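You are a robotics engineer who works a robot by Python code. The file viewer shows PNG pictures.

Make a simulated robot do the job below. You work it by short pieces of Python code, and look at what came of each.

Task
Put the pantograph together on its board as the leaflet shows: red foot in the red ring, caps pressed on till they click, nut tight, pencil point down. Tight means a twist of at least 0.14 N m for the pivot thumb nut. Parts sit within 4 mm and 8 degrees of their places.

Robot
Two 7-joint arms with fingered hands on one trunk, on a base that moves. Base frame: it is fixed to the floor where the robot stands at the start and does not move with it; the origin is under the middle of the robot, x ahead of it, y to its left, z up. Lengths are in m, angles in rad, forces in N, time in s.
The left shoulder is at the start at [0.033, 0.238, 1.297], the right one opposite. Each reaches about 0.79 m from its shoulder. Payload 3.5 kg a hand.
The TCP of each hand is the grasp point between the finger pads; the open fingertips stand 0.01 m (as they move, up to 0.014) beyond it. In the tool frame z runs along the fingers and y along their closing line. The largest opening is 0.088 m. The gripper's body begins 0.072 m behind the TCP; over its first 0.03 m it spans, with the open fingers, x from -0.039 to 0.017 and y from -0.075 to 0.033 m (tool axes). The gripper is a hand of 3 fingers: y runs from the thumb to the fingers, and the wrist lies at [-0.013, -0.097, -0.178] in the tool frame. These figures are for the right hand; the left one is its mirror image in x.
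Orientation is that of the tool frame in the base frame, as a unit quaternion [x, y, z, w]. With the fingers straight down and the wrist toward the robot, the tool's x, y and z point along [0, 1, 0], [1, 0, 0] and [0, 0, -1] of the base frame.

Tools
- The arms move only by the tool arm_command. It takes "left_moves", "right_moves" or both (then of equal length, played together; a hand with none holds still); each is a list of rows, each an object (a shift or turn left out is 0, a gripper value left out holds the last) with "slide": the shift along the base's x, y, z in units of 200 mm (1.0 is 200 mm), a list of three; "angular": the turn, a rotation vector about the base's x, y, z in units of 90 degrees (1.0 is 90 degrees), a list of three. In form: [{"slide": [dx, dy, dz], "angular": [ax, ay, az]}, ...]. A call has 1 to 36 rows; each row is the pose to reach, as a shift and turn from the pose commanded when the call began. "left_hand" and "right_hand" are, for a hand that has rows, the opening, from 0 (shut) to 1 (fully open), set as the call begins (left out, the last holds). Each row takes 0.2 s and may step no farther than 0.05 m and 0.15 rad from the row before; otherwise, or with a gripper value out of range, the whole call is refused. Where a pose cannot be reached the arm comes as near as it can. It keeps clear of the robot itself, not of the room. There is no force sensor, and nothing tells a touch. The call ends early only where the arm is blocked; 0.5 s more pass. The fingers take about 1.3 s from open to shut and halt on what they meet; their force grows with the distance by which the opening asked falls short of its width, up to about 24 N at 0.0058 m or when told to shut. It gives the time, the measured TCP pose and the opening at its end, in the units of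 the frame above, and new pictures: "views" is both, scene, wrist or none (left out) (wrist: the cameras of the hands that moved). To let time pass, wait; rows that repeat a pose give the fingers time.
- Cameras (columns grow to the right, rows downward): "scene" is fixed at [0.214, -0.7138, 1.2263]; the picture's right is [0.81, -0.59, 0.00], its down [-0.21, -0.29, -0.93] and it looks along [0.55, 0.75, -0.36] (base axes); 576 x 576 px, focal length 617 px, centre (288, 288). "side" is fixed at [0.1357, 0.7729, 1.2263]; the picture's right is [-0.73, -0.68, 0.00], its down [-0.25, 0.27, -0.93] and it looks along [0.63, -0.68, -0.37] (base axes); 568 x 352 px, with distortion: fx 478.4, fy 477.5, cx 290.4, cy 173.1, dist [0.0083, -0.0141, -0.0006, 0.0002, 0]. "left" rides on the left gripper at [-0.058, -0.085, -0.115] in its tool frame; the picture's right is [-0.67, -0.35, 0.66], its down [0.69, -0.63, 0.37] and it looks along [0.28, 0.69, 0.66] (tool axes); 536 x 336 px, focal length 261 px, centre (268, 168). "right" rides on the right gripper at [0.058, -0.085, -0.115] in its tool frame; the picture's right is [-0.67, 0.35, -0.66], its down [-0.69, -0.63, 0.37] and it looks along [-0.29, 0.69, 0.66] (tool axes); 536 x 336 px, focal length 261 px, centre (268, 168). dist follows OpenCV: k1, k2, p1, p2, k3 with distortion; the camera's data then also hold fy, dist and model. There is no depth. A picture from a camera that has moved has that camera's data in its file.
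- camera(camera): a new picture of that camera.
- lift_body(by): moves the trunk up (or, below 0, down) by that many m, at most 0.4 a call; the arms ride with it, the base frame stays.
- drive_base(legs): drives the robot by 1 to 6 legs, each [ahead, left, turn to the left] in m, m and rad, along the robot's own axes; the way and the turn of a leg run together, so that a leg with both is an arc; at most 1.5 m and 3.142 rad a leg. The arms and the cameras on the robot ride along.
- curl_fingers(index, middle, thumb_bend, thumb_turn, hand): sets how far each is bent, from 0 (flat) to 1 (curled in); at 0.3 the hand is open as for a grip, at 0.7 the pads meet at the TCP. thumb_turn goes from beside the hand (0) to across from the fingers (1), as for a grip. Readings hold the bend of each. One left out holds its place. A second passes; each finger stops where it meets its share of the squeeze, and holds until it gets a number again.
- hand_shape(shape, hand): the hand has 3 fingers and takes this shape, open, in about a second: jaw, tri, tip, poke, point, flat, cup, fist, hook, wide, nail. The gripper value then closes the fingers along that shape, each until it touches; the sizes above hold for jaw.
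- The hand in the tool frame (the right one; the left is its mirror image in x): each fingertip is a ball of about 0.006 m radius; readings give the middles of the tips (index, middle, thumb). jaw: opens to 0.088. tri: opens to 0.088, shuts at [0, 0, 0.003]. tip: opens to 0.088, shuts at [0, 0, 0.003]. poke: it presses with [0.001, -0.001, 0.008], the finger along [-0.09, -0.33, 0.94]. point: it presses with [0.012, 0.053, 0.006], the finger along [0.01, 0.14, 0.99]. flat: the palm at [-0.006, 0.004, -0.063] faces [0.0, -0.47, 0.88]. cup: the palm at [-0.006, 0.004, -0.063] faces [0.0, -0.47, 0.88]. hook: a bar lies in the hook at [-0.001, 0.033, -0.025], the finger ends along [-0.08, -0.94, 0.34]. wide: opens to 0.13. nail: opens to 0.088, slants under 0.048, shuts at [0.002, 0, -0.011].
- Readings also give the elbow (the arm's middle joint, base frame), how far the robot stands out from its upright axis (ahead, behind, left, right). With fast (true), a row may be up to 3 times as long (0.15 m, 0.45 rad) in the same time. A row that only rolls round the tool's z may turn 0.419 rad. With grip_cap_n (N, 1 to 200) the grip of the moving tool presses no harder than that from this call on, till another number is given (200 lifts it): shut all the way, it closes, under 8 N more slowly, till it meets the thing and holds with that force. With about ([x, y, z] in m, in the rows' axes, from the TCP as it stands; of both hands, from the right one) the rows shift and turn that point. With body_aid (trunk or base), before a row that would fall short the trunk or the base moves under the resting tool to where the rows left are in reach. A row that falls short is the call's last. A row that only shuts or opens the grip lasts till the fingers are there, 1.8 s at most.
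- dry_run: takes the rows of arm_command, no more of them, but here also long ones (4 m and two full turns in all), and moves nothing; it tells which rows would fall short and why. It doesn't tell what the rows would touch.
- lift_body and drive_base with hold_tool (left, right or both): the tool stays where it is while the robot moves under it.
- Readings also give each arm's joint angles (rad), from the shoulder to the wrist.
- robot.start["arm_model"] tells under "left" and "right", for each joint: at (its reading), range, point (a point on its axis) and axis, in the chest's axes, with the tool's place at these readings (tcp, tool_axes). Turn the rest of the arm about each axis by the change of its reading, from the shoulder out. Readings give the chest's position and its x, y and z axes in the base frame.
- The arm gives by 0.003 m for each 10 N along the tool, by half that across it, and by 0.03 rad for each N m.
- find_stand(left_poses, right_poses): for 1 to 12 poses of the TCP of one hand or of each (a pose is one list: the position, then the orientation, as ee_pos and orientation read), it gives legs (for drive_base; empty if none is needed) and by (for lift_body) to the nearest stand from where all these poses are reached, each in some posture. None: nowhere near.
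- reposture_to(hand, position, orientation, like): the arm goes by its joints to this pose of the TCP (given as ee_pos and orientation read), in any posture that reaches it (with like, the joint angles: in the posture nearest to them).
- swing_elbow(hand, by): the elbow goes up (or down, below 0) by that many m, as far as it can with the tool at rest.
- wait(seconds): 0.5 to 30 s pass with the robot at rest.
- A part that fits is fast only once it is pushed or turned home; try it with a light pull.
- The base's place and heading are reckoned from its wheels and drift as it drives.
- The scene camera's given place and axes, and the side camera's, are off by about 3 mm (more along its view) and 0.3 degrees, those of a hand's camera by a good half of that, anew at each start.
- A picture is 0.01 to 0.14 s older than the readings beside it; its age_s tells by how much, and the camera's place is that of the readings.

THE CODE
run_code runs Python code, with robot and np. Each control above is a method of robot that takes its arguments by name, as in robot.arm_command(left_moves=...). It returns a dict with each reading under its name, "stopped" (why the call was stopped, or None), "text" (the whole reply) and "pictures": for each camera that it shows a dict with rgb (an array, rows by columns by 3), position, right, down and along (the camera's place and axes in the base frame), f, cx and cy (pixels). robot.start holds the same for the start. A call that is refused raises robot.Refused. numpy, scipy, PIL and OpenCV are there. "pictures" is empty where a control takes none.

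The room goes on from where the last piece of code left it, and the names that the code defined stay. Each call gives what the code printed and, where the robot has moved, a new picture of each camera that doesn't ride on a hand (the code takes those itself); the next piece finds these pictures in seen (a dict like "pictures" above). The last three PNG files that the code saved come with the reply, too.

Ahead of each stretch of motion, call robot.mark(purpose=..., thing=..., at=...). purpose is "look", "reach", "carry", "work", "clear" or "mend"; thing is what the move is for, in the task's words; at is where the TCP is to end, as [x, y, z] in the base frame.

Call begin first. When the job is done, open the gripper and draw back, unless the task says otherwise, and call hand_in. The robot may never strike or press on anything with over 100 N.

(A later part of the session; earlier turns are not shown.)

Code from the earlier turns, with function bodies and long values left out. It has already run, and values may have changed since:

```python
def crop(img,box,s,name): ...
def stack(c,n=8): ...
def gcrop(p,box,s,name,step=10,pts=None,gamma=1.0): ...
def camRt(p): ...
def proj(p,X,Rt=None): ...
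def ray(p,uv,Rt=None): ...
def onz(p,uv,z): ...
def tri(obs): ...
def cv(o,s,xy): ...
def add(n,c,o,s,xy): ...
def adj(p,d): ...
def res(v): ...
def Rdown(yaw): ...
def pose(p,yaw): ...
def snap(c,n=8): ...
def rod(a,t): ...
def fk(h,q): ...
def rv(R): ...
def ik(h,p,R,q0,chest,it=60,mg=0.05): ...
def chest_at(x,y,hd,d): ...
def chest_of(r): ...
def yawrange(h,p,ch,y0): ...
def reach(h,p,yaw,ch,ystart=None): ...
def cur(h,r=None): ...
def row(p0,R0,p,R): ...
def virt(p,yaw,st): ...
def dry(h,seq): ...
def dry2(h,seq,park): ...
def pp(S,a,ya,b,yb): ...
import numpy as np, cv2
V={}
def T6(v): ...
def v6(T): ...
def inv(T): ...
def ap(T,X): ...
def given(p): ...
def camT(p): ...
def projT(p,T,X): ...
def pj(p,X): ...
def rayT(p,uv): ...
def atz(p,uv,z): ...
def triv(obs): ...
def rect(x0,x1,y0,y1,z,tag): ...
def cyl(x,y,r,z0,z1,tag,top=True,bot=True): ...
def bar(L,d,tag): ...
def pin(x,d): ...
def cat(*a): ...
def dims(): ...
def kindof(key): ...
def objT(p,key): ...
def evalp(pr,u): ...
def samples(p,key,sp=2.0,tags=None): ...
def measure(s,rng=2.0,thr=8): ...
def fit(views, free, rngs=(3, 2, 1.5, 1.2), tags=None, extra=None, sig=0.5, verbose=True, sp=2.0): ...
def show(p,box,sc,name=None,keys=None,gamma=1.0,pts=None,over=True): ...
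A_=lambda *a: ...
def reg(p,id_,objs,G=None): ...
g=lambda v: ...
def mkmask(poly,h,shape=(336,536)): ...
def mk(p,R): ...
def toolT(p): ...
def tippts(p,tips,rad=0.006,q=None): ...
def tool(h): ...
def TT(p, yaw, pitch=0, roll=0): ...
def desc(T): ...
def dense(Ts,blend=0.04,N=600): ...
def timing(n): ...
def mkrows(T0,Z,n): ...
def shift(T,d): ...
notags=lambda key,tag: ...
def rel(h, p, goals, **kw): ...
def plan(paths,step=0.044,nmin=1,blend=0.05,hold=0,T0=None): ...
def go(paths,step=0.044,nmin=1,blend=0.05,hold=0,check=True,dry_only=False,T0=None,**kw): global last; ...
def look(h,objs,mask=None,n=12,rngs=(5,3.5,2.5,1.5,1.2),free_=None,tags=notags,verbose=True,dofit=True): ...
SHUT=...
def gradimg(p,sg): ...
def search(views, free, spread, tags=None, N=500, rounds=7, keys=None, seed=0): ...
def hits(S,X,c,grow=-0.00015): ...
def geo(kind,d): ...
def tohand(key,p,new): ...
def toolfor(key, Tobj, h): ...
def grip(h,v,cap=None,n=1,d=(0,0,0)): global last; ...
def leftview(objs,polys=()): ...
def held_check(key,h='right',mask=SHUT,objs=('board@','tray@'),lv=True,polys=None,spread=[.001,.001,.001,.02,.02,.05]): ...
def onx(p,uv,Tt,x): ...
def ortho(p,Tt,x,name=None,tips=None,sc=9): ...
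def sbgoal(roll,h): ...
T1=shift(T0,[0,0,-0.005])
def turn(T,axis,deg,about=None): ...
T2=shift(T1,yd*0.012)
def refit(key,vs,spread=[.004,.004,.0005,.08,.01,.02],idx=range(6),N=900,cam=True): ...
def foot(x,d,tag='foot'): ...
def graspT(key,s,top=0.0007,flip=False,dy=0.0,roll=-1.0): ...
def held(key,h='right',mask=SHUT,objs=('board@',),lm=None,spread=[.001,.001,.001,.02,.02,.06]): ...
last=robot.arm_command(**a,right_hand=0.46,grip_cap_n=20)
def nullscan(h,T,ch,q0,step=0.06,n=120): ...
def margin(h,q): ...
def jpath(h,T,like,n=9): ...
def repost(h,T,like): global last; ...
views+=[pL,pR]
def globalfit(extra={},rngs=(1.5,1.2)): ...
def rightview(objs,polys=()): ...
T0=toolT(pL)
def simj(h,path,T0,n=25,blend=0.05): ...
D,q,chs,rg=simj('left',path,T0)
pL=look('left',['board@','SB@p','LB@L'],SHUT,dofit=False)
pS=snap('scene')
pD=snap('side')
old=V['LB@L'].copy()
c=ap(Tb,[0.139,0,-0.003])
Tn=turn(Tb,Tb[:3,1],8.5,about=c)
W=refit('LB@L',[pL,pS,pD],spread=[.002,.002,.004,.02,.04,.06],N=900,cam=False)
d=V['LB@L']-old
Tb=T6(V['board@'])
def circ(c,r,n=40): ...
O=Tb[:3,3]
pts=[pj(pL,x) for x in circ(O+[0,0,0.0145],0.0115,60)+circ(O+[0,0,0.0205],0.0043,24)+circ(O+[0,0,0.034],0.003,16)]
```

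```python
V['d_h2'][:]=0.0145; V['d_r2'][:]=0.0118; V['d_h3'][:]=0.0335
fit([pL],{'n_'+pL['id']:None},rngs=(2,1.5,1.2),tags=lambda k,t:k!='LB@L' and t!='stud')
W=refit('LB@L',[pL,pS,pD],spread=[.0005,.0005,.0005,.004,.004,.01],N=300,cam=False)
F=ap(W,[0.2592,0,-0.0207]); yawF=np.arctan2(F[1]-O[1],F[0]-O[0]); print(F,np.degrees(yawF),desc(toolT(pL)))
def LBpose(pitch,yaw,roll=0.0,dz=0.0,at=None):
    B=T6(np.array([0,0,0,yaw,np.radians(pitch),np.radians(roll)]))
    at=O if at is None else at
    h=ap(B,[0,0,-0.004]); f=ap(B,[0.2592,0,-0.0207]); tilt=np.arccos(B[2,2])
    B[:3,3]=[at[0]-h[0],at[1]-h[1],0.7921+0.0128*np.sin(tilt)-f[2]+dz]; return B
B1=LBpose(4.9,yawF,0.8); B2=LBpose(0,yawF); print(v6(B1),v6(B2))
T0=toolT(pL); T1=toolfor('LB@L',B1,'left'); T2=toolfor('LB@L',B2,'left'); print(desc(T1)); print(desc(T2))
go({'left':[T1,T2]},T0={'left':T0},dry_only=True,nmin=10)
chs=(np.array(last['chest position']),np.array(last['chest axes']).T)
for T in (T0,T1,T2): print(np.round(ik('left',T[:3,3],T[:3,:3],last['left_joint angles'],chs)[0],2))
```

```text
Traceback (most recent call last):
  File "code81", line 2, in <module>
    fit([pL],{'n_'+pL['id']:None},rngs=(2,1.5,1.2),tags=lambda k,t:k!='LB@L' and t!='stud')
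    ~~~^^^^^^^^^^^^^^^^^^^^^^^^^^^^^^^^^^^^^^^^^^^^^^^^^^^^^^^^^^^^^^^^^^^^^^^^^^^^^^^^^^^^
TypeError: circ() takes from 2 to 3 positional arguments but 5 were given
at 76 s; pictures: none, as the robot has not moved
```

```python
import gc,types,linecache,dis
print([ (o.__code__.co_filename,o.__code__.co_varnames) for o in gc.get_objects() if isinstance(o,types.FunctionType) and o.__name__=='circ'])
users=[n for n,f in globals().items() if isinstance(f,types.FunctionType) and 'circ' in f.__code__.co_names]
print(users,[globals()[u].__code__.co_filename for u in users])
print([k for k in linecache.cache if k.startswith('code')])
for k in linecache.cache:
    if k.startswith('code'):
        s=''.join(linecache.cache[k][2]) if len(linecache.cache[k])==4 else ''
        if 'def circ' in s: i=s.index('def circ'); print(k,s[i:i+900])
```

```text
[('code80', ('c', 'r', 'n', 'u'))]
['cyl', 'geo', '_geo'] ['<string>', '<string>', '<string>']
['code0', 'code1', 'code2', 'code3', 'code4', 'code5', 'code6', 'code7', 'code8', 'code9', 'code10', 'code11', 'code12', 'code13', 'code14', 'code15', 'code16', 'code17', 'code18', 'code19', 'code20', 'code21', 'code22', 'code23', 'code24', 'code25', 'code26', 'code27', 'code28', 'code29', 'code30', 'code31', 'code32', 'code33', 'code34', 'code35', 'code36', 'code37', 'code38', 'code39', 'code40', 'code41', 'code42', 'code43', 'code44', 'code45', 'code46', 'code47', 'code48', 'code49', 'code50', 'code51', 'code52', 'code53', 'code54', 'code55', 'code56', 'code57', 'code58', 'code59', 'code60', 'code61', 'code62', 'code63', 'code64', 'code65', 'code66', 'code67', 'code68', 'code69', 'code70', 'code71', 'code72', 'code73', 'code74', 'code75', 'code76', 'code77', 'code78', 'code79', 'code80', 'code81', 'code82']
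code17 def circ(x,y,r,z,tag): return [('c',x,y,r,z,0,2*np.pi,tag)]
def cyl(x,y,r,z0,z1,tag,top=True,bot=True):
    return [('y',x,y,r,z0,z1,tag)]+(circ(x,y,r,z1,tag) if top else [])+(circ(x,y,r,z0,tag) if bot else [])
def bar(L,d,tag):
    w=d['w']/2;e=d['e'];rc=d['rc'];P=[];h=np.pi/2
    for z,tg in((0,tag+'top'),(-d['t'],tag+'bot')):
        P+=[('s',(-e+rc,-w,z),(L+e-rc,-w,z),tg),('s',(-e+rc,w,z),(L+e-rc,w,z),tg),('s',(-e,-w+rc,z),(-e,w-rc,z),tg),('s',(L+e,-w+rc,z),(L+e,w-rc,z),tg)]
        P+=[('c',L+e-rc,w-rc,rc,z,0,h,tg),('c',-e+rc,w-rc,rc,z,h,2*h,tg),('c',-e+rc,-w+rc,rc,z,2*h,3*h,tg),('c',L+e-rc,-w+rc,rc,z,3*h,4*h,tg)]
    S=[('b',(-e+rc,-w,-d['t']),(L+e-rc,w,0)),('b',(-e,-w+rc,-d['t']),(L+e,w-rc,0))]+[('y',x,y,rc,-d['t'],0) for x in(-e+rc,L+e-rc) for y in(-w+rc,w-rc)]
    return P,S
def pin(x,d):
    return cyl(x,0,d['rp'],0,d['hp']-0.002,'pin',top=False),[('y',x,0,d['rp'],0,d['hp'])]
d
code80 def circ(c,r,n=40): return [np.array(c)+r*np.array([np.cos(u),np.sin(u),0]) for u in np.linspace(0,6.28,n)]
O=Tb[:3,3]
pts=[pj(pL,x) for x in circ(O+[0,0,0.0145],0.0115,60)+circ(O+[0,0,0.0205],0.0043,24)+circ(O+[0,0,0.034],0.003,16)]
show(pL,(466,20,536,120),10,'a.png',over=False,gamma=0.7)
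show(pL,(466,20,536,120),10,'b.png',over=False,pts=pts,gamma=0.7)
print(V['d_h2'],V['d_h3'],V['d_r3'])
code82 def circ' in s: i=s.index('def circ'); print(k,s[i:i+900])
at 76 s; pictures: none, as the robot has not moved
```

```python
ring=circ
def circ(x,y,r,z,tag): return [('c',x,y,r,z,0,2*np.pi,tag)]
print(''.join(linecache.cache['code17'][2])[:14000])
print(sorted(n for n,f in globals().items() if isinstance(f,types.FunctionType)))
```

```text
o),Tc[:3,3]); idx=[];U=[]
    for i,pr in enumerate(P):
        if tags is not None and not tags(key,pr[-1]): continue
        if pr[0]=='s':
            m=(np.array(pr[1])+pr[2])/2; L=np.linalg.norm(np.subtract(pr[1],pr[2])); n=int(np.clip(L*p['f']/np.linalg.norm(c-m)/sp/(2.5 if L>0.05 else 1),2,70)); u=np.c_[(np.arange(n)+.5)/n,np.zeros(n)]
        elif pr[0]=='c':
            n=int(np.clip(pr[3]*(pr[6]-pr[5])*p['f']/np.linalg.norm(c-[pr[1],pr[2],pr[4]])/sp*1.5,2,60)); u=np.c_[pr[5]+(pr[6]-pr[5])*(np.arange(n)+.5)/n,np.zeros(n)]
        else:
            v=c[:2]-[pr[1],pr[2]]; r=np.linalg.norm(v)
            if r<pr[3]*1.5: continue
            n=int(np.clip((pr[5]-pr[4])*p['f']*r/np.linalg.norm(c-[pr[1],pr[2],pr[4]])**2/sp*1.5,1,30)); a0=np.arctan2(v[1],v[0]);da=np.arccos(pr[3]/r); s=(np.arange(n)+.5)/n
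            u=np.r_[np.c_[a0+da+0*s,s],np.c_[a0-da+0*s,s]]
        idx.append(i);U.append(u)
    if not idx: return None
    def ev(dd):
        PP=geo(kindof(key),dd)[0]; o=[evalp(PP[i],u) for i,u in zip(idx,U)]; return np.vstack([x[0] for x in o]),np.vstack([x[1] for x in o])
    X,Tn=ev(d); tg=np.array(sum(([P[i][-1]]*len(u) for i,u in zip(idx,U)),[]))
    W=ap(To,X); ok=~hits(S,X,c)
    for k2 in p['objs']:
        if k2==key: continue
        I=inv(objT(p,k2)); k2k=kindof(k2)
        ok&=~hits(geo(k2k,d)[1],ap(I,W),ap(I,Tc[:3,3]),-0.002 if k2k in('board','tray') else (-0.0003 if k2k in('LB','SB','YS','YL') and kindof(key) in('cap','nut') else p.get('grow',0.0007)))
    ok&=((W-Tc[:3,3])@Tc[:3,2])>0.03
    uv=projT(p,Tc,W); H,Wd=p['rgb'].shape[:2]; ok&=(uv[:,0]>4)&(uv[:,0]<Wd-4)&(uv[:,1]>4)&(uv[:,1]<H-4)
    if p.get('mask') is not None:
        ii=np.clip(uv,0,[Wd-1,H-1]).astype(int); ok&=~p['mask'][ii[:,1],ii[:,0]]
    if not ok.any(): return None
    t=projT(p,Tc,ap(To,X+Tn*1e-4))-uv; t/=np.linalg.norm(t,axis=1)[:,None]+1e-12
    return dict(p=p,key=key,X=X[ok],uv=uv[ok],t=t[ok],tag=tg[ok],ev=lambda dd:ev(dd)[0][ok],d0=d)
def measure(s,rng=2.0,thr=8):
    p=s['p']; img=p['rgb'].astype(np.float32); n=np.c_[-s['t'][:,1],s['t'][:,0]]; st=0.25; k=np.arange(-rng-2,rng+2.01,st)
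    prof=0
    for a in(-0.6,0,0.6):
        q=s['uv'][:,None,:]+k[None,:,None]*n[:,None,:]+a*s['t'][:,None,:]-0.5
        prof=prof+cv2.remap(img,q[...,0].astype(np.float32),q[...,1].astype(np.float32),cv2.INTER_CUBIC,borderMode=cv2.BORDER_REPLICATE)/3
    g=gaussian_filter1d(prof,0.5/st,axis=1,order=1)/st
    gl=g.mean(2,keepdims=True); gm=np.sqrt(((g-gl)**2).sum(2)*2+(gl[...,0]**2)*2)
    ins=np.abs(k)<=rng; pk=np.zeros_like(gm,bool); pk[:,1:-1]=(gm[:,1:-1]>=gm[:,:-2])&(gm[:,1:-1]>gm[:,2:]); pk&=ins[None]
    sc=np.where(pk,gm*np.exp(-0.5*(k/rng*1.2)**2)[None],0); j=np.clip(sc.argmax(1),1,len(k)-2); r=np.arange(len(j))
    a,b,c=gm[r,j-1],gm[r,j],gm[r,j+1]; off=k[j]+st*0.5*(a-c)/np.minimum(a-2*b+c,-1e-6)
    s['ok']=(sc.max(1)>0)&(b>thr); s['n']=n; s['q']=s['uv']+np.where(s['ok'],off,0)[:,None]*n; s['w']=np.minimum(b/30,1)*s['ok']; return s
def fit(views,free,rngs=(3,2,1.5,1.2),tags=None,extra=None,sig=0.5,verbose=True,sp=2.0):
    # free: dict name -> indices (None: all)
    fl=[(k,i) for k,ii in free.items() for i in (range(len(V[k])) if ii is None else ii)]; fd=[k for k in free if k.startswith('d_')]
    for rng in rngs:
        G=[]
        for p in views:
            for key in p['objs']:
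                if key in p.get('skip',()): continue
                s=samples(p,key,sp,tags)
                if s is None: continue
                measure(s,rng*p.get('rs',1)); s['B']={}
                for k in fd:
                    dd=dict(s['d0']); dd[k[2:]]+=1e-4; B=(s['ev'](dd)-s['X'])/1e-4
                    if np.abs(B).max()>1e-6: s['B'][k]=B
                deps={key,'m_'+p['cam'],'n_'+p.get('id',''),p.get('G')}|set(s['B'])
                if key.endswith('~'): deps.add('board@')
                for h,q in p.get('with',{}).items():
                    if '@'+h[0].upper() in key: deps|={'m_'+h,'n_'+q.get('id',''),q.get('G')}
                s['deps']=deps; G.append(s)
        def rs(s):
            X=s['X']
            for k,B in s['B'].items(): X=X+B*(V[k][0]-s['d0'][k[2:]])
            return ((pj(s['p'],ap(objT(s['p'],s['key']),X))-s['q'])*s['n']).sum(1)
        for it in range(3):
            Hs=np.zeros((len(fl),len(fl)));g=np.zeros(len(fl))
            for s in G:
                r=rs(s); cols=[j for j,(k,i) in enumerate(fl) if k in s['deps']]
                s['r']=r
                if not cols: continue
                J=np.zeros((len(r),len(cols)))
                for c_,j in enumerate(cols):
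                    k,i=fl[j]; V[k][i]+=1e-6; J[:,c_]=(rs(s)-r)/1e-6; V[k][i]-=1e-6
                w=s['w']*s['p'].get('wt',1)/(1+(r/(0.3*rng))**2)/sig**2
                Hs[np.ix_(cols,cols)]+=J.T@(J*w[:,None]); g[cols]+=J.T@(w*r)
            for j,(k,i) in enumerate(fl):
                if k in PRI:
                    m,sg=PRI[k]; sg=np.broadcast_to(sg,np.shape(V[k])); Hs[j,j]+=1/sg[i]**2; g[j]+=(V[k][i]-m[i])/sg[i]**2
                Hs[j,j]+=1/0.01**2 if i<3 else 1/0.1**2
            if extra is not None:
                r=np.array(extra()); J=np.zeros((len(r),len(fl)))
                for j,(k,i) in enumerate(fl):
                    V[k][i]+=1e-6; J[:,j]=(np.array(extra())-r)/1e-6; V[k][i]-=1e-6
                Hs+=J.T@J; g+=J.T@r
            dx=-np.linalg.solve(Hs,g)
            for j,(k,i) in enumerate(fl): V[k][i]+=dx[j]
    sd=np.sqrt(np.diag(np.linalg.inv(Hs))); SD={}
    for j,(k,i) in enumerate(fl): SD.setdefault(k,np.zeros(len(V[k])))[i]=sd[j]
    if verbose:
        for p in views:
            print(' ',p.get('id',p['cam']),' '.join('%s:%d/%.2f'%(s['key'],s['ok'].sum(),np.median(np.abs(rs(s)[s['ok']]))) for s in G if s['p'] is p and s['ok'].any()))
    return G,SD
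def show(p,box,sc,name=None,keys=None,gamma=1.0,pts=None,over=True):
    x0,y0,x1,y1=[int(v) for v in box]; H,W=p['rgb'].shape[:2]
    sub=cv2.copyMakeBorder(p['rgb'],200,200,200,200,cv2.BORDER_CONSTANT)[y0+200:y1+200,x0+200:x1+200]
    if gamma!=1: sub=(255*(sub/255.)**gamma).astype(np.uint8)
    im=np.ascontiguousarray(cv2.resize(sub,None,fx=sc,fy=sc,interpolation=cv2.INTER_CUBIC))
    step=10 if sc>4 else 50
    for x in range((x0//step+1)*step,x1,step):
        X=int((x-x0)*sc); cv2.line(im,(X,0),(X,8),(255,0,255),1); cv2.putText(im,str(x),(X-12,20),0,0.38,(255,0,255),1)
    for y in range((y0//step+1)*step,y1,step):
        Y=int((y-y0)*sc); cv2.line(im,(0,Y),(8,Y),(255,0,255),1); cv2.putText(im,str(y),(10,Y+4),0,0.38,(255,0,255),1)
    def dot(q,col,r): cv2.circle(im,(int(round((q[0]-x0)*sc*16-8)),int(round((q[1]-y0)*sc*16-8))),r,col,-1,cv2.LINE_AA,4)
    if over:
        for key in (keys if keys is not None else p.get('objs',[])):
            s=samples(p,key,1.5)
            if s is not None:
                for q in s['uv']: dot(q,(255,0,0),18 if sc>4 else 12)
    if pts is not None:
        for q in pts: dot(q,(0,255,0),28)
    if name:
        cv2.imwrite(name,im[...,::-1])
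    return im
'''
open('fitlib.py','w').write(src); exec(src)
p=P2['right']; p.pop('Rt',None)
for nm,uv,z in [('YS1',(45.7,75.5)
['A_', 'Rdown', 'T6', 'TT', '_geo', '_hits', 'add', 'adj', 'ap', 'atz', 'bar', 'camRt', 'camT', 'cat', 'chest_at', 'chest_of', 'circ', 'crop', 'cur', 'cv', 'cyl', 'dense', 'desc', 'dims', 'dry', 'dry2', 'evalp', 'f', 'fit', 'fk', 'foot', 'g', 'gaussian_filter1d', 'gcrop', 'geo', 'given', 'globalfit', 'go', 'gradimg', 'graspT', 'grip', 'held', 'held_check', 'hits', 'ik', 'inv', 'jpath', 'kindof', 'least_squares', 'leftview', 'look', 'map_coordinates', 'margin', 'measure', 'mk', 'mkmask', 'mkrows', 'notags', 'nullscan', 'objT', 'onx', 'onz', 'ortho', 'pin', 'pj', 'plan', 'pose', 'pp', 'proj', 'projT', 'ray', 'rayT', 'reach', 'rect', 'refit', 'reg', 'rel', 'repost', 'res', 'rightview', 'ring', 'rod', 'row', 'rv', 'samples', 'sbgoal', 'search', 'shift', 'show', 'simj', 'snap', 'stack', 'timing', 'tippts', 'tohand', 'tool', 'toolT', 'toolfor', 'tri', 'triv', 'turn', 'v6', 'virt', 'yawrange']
at 76 s; pictures: none, as the robot has not moved
```

```python
s17=''.join(linecache.cache['code17'][2]); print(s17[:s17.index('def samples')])
fit([pL],{'n_'+pL['id']:None},rngs=(2,1.5,1.2),tags=lambda k,t:k!='LB@L' and t!='stud')
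W=refit('LB@L',[pL,pS,pD],spread=[.0005,.0005,.0005,.004,.004,.01],N=300,cam=False)
F_=ap(W,[0.2592,0,-0.0207]); yawF=np.arctan2(F_[1]-O[1],F_[0]-O[0]); print(F_,np.degrees(yawF),desc(toolT(pL)))
def LBpose(pitch,yaw,roll=0.0,dz=0.0,at=None):
    B=T6(np.array([0,0,0,yaw,np.radians(pitch),np.radians(roll)]))
    at=O if at is None else at
    h=ap(B,[0,0,-0.004]); f=ap(B,[0.2592,0,-0.0207]); tilt=np.arccos(min(1,B[2,2]))
    B[:3,3]=[at[0]-h[0],at[1]-h[1],0.7921+0.0128*np.sin(tilt)-f[2]+dz]; return B
B1=LBpose(4.9,yawF,0.8); B2=LBpose(0,yawF); print(v6(B1),v6(B2))
T0=toolT(pL); T1=toolfor('LB@L',B1,'left'); T2=toolfor('LB@L',B2,'left'); print(desc(T1)); print(desc(T2))
go({'left':[T1,T2]},T0={'left':T0},dry_only=True,nmin=10)
chs=(np.array(last['chest position']),np.array(last['chest axes']).T)
for T in (T0,T1,T2): print(np.round(ik('left',T[:3,3],T[:3,:3],last['left_joint angles'],chs)[0],2))
```

```text
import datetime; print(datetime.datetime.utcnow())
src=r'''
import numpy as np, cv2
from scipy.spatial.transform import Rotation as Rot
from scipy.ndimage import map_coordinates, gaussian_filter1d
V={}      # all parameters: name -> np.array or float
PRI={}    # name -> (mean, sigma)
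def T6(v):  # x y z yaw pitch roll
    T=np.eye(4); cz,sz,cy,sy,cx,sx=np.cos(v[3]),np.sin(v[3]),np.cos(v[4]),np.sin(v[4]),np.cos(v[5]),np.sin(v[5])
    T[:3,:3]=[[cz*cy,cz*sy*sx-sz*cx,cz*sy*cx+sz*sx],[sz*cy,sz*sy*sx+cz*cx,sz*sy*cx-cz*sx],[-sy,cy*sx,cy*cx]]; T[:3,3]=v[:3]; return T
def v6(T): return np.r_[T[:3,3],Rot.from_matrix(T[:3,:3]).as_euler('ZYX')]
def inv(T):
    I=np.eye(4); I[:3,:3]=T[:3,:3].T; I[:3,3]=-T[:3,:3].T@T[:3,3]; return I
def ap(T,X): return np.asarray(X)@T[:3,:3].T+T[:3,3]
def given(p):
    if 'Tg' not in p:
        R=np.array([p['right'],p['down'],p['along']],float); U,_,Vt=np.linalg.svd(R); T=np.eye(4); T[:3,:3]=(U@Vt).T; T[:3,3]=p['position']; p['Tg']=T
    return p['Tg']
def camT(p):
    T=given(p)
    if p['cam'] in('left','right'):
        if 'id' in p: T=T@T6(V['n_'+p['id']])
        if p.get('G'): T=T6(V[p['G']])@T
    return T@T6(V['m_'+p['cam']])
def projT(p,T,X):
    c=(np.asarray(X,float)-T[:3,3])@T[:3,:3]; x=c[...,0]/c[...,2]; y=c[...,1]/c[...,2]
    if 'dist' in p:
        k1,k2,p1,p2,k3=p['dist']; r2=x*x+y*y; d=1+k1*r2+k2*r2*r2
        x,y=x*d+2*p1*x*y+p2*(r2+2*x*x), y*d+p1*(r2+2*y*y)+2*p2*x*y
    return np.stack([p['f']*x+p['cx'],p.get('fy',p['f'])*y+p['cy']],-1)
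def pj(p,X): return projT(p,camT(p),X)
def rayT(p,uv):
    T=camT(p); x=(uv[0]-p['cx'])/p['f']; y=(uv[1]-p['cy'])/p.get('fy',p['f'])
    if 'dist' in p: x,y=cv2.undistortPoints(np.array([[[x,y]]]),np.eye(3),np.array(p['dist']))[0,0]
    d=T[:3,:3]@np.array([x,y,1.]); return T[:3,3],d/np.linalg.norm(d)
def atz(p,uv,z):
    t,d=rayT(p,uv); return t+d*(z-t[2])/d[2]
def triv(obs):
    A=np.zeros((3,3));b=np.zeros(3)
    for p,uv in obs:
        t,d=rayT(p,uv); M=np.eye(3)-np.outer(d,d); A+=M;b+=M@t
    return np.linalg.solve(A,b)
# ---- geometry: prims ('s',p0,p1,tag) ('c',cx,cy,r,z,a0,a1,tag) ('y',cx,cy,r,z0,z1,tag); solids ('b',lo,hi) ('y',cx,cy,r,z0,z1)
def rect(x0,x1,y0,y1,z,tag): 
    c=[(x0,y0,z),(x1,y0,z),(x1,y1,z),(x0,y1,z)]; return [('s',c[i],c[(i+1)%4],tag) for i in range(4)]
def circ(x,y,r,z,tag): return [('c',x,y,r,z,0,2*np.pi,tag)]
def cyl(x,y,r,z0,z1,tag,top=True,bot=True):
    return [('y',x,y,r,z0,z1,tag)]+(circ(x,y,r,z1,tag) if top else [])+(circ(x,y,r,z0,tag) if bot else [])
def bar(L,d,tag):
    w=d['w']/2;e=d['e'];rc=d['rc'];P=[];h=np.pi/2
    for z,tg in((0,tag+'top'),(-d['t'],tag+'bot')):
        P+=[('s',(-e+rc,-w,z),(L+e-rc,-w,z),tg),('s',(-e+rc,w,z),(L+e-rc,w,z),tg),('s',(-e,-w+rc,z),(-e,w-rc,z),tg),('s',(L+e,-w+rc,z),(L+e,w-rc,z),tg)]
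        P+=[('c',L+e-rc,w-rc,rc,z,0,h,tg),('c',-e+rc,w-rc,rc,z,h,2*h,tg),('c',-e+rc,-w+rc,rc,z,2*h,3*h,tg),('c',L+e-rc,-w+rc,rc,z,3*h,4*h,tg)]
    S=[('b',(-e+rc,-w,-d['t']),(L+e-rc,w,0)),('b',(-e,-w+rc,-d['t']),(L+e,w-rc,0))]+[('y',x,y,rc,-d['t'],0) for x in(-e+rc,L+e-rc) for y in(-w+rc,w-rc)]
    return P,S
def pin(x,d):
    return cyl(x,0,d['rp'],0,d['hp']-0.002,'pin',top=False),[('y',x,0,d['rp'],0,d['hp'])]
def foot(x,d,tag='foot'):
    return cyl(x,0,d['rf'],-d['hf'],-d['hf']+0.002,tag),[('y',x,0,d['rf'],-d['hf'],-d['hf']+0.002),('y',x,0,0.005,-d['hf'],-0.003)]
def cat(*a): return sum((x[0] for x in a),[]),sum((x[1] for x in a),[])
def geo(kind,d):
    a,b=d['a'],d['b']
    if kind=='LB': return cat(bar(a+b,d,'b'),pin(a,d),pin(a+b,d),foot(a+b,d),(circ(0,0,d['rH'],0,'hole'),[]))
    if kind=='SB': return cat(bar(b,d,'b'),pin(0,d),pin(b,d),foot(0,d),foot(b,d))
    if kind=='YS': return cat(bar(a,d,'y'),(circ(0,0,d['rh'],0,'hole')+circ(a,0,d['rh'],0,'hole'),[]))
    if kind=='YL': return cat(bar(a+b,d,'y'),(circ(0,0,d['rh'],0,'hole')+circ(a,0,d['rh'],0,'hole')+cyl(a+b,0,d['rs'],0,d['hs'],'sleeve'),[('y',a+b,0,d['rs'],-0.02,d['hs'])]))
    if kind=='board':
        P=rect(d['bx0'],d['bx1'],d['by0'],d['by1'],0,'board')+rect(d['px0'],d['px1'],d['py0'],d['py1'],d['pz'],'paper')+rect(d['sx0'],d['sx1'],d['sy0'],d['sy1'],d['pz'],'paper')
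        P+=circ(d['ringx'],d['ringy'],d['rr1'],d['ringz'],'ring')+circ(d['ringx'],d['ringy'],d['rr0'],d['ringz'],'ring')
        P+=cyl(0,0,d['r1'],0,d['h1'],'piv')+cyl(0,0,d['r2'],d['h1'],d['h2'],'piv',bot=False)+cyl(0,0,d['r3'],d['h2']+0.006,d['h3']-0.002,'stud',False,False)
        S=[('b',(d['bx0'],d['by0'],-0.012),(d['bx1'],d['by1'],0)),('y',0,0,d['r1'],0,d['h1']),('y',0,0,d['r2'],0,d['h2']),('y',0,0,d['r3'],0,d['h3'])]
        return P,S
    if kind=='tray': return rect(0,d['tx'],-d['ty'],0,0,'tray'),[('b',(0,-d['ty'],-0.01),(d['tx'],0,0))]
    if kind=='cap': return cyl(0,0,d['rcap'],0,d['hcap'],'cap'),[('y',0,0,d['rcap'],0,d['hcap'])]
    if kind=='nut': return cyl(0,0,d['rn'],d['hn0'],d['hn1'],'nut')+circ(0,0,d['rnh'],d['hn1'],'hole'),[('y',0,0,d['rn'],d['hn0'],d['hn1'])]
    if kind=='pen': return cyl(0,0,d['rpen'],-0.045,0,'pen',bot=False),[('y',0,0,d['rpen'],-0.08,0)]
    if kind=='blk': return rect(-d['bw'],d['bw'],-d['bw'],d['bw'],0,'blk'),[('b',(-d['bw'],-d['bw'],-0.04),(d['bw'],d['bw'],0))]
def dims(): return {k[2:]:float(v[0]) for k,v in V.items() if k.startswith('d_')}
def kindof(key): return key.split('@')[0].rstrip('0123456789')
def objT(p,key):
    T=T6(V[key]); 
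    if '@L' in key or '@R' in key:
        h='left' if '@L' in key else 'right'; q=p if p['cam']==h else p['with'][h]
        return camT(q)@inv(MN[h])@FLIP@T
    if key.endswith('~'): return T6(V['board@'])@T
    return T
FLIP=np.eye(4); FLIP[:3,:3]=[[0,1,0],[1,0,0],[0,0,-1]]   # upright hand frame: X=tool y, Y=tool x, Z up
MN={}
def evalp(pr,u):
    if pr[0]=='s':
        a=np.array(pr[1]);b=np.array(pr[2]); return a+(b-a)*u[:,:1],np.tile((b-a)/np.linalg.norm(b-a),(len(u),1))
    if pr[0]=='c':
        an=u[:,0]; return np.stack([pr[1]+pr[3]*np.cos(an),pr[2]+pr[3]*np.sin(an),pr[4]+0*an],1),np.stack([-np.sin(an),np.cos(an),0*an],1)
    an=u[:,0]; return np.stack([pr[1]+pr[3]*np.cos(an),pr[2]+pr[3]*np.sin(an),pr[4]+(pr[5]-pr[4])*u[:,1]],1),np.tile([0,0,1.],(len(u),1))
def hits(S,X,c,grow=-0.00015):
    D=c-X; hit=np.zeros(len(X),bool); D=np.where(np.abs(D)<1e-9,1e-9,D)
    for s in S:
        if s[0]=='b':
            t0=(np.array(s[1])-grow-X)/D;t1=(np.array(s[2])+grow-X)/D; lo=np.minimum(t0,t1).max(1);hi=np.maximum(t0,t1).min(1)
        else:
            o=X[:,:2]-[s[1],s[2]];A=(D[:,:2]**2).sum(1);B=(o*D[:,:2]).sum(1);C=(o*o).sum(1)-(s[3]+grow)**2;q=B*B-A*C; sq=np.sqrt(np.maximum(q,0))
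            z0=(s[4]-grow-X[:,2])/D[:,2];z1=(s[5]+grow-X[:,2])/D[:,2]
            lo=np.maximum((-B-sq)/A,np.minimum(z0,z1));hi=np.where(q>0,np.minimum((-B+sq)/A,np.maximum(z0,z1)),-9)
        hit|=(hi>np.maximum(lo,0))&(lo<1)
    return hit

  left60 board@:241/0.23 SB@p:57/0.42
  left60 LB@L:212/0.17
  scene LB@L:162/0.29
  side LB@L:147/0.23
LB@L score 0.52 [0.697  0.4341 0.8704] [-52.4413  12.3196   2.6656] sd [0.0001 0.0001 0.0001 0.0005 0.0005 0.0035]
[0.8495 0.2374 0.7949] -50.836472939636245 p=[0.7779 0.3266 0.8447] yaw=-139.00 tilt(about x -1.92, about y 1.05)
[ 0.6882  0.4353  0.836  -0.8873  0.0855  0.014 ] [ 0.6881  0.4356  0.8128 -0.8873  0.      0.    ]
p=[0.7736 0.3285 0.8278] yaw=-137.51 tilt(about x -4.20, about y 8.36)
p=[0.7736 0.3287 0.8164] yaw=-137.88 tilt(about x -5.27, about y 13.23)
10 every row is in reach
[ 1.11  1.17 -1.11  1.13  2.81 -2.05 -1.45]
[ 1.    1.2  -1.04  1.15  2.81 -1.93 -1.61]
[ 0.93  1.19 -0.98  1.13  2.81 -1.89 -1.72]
at 76 s; pictures: scene, side
```

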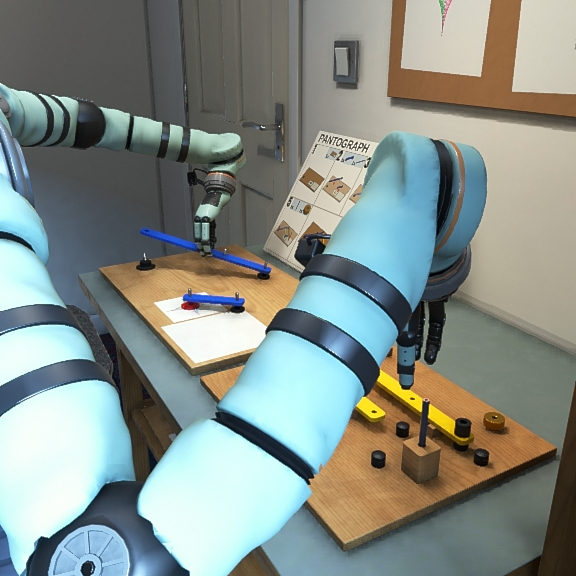

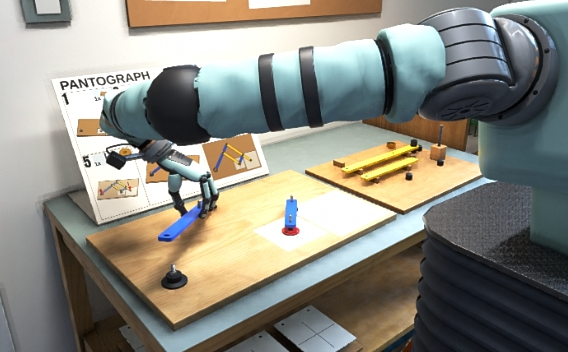

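```python
robot.mark(purpose='carry',thing='long blue bar',at=[float(v) for v in T2[:3,3]])
go({'left':[T1]},T0={'left':T0},nmin=7)
def lbcheck(spread=[.002,.002,.002,.015,.015,.05]):
    global pL,pS,pD,W
    pL=look('left',['board@','SB@p','LB@L'],SHUT,dofit=False); pS=snap('scene'); pD=snap('side')
    for p in (pS,pD): reg(p,None,['board@','SB@p','LB@L']); p['with']={'left':pL}
    fit([pL],{'n_'+pL['id']:None},rngs=(4,3,2,1.2),tags=lambda k,t:k!='LB@L' and t!='stud')
    old=V['LB@L'].copy(); W=refit('LB@L',[pL,pS,pD],spread=spread,N=600,cam=False)
    d=V['LB@L']-old; print('in-hand change mm',np.round(d[:3]*1000,2),'deg',np.round(np.degrees(d[3:]),2),desc(toolT(pL))); print(ap(inv(W)@toolT(pL),last['left_fingertips']))
    print('foot bottom',ap(W,[0.2592,0,-0.0207]),'hole bottom - O mm',np.round((ap(W,[0,0,-0.0059])-O)*1000,2))
    show(pL,(0,0,536,336),2,'a.png',pts=tippts(pL,last['left_fingertips']))
    show(pS,(120,220,200,290),12,'b.png')
    show(pD,(140,225,220,295),12,'c.png')
lbcheck()
```

```text
left p=[0.7737 0.331  0.8272] yaw=-137.19 tilt(about x -3.91, about y 8.28) | err mm [ 0.1   2.54 -0.63] mrad [ 4.5 -2.9  5.4] | ee-cam [-1.2 -1.1  0. ] w 0.0184 elbow [0.5737, 0.4716, 1.0806] tips [[-0.0055, 0.013, 0.0041], [0.0088, 0.0156, 0.002], [-0.0002, -0.0178, 0.0015]]
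t 77.4 chest [0.2716, 0.0321, 1.1357] base [0.2533, 0.0376, -0.162]
  left61 board@:216/0.17 SB@p:72/0.26
  left61 LB@L:210/0.19
  scene LB@L:163/0.29
  side LB@L:129/0.23
LB@L score 0.53 [0.6877 0.4366 0.8362] [-50.7212   4.9217   1.7207] sd [0.0001 0.0001 0.0001 0.0005 0.0005 0.0035]
in-hand change mm [-0.09 -0.1   0.31] deg [ 0.09 -0.05  0.72] p=[0.7731 0.3297 0.8276] yaw=-137.50 tilt(about x -3.99, about y 8.31)
[[ 0.1333 -0.0152 -0.0006]
 [ 0.1468 -0.0165  0.0049]
 [ 0.1363  0.016  -0.0001]]
foot bottom [0.8505 0.2385 0.7933] hole bottom - O mm [-0.56  1.53 38.18]
at 77 s; pictures: scene, side, a.png, b.png, c.png
```

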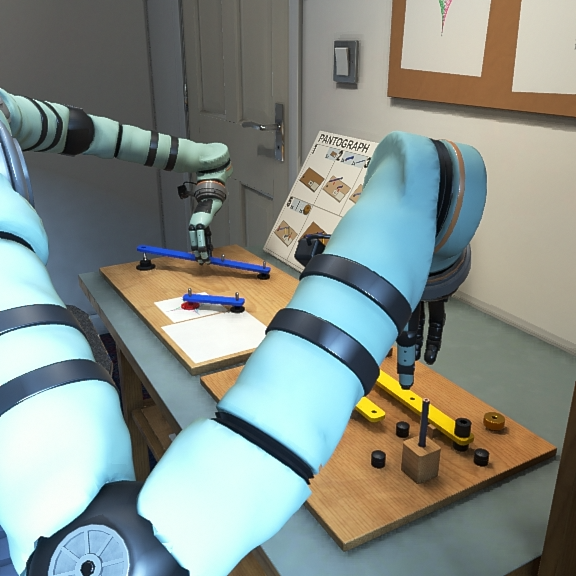

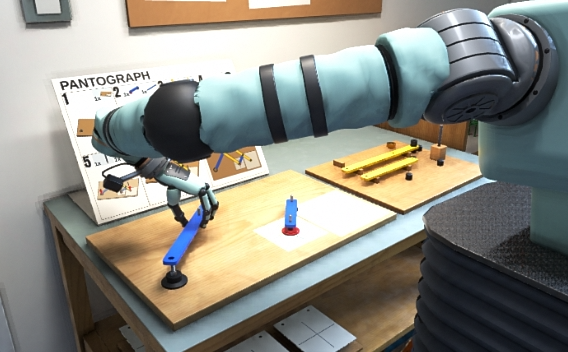

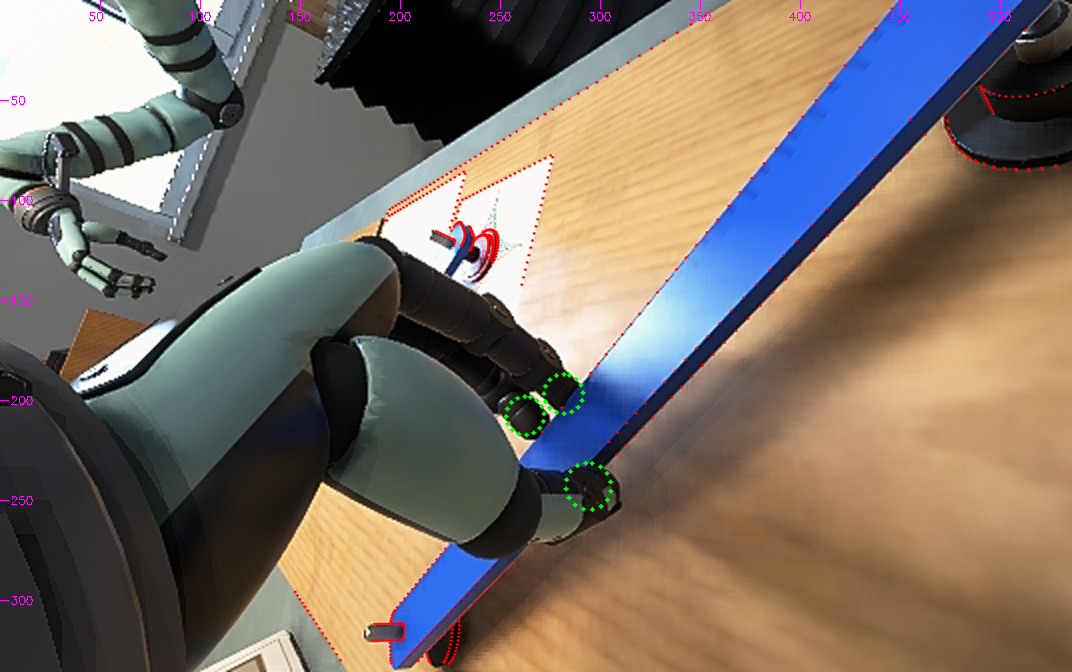

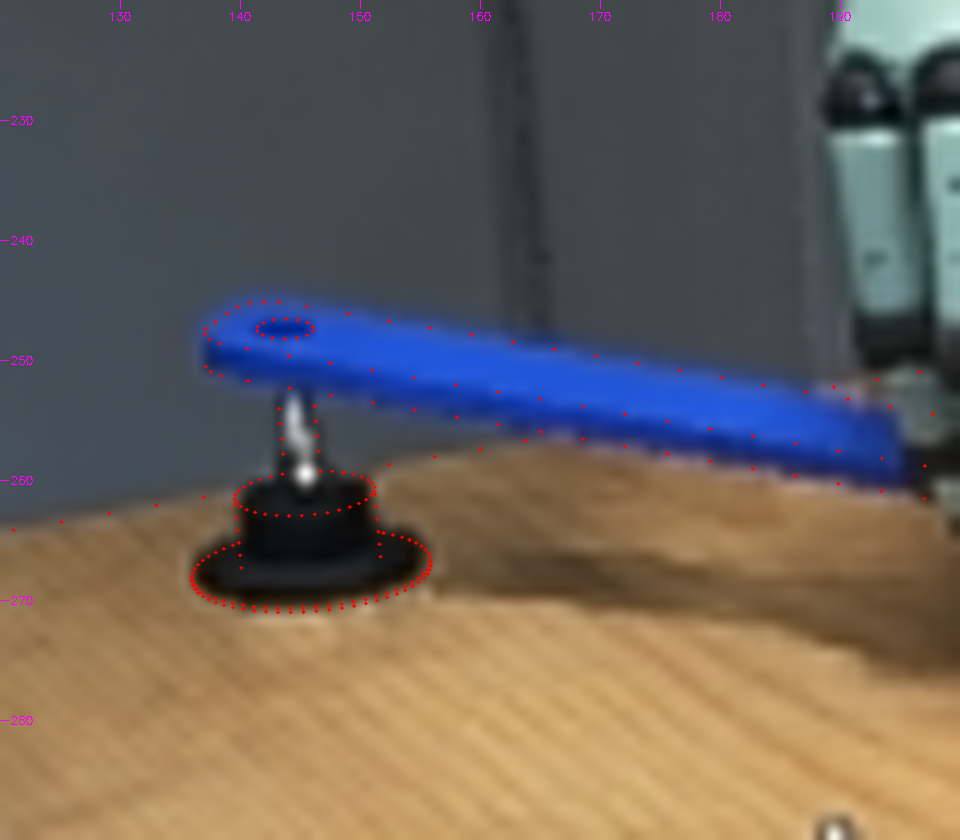

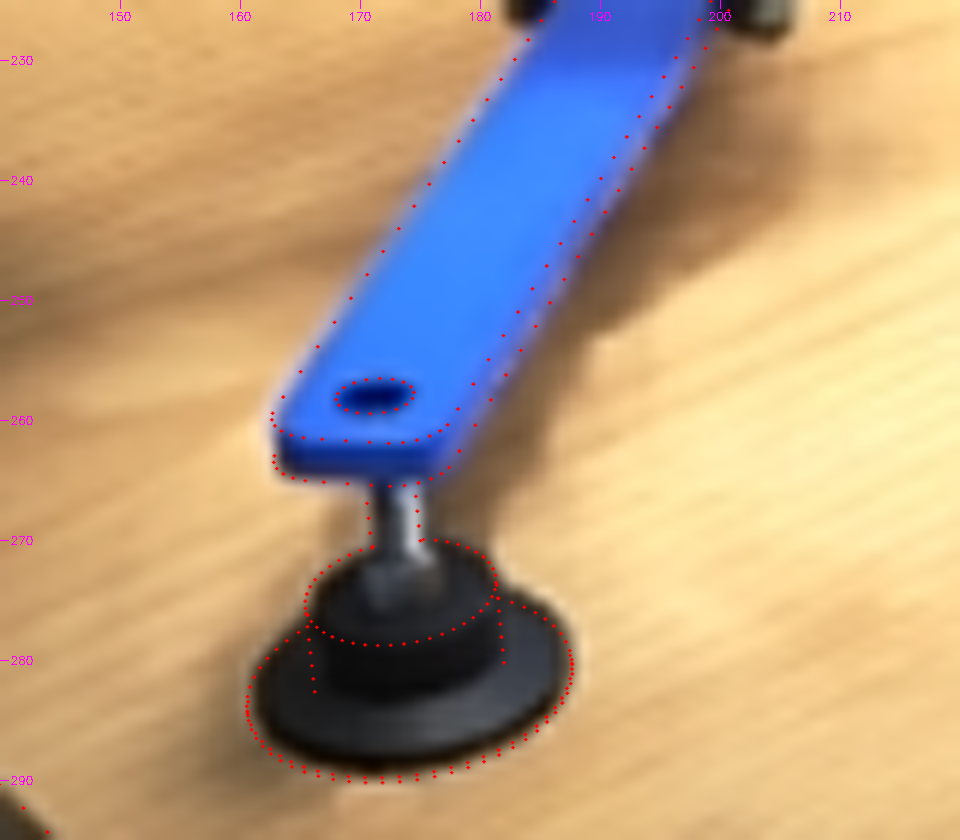

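```python
F_=ap(W,[0.2592,0,-0.0207]); yawF=np.arctan2(F_[1]-O[1],F_[0]-O[0])+np.radians(0.15)
T0=toolT(pL)
Ta=toolfor('LB@L',LBpose(3.8,yawF,0.8),'left'); Tb_=toolfor('LB@L',LBpose(1.6,yawF,0.3),'left'); T2=toolfor('LB@L',LBpose(0,yawF),'left'); print(desc(T2))
go({'left':[Ta,Tb_,T2]},T0={'left':T0},nmin=8,blend=0.002)
lbcheck()
```

```text
p=[0.7744 0.3291 0.816 ] yaw=-137.48 tilt(about x -5.97, about y 13.15)
left p=[0.7734 0.3298 0.8176] yaw=-137.17 tilt(about x -6.05, about y 12.86) | err mm [-0.97  0.71  1.58] mrad [2.7 4.4 4.8] | ee-cam [-1.5  0.2 -0.4] w 0.0184 elbow [0.5629, 0.4695, 1.0592] tips [[-0.0055, 0.013, 0.0041], [0.0088, 0.0156, 0.002], [0.0013, -0.017, 0.0018]]
t 79.2 chest [0.2713, 0.0319, 1.1355] base [0.2533, 0.0376, -0.162]
  left62 board@:198/0.16 SB@p:88/0.20
  left62 LB@L:203/0.21
  scene LB@L:152/0.34
  side LB@L:137/0.28
LB@L score 0.52 [0.6869 0.4345 0.819 ] [-50.4362   1.2598   0.6866] sd [0.0001 0.0001 0.0001 0.0005 0.0005 0.0035]
in-hand change mm [-0.06  1.73  4.63] deg [-0.    1.08  0.87] p=[0.7724 0.3281 0.8169] yaw=-137.43 tilt(about x -6.14, about y 12.95)
[[ 0.1328 -0.0156 -0.0028]
 [ 0.1462 -0.0168  0.003 ]
 [ 0.1373  0.0149 -0.0025]]
foot bottom [0.8519 0.2353 0.7926] hole bottom - O mm [-1.17 -0.91 20.96]
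at 79 s; pictures: scene, side, a.png, b.png, c.png
```

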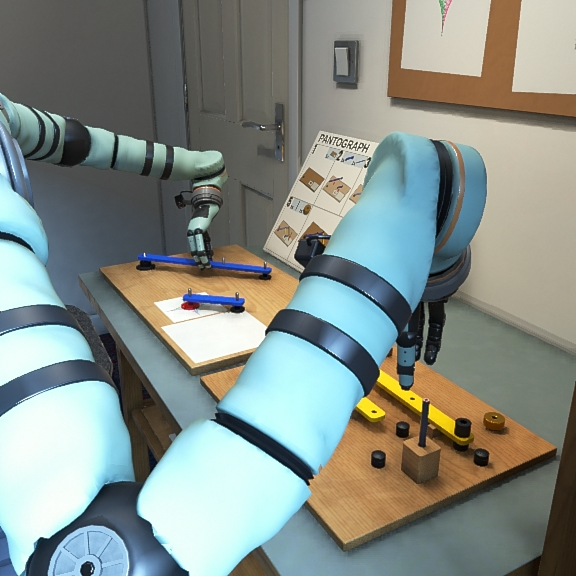

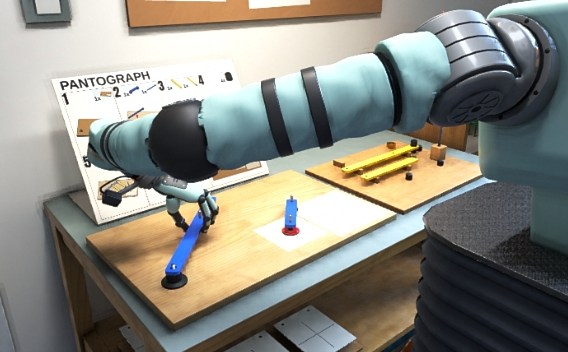

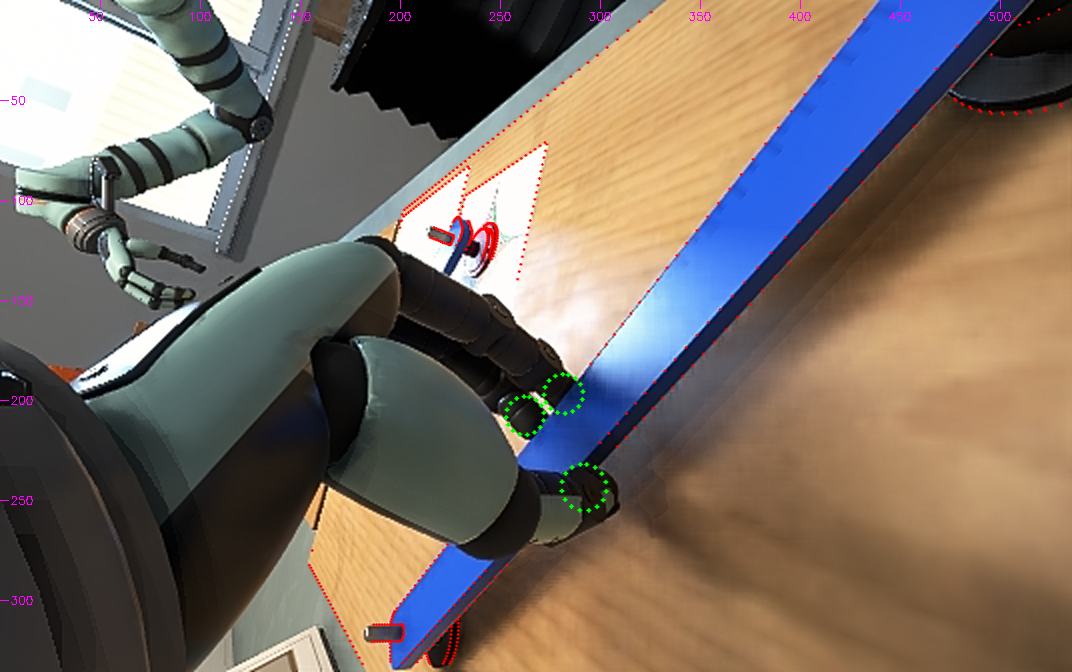

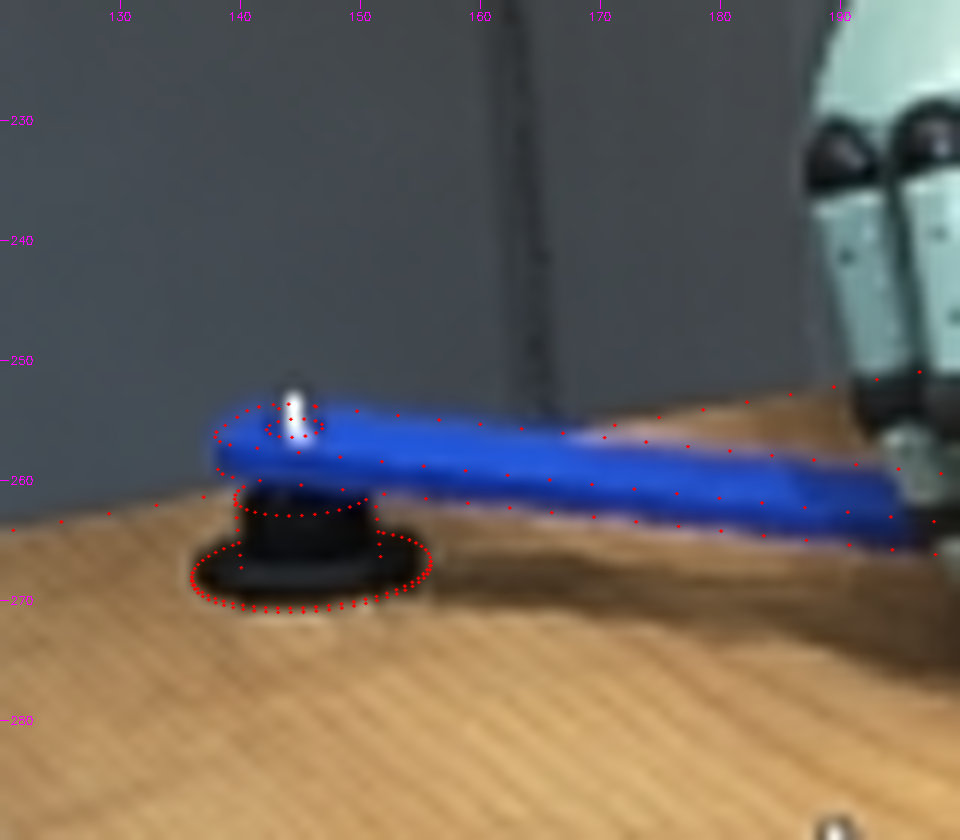

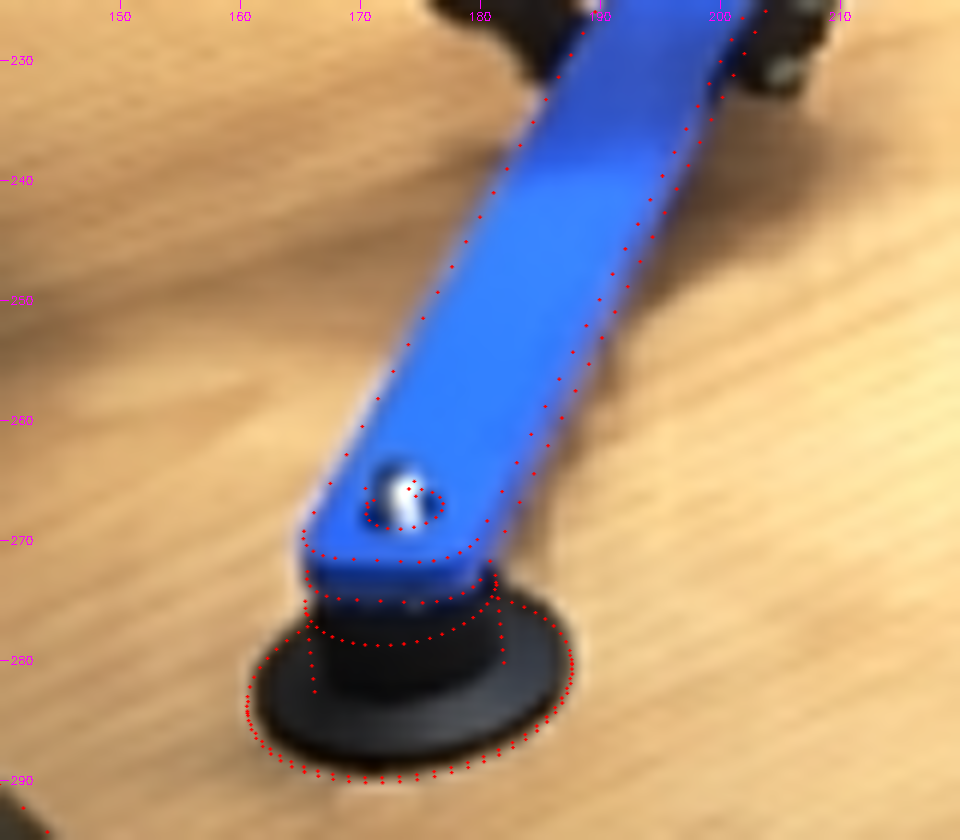

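```python
T0=toolT(pL); by=W[:3,1].copy(); by[2]=0
robot.mark(purpose='work',thing='long blue bar',at=[float(v) for v in T0[:3,3]+by*0.002+[0,0,-0.0035]])
p1=shift(T0,by*0.0005+[0,0,-0.0012]); p2=shift(T0,by*0.0017+[0,0,-0.002]); p3=shift(T0,by*0.002+[0,0,-0.0035])
go({'left':[p1,p2,p3]},T0={'left':T0},nmin=6,blend=0.0005)
lbcheck([.002,.002,.004,.015,.025,.05])
```

```text
left p=[0.7749 0.3315 0.8123] yaw=-137.24 tilt(about x -6.12, about y 12.85) | err mm [ 0.99  2.13 -1.11] mrad [1.5 1.  3.2] | ee-cam [-1.5 -1.2  1. ] w 0.0184 elbow [0.5644, 0.4693, 1.0588] tips [[-0.0055, 0.013, 0.0041], [0.0081, 0.0156, 0.0046], [0.0013, -0.017, 0.0018]]
t 80.5 chest [0.2712, 0.032, 1.1356] base [0.2533, 0.0376, -0.162]
  left63 board@:193/0.18 SB@p:91/0.16
  left63 LB@L:200/0.20
  scene LB@L:157/0.32
  side LB@L:137/0.27
LB@L score 0.52 [0.688  0.4353 0.8126] [-50.1372  -0.0985   0.8094] sd [0.0001 0.0001 0.0001 0.0005 0.0005 0.0035]
in-hand change mm [ 0.69 -1.13 -2.58] deg [ 0.2  -1.4   0.23] p=[0.7745 0.3292 0.8132] yaw=-137.46 tilt(about x -6.20, about y 12.94)
[[ 0.1331 -0.0154 -0.0032]
 [ 0.1466 -0.017  -0.0004]
 [ 0.1378  0.0151 -0.0032]]
foot bottom [0.8544 0.2365 0.7924] hole bottom - O mm [-0.02 -0.22 14.59]
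at 81 s; pictures: scene, side, a.png, b.png, c.png
```

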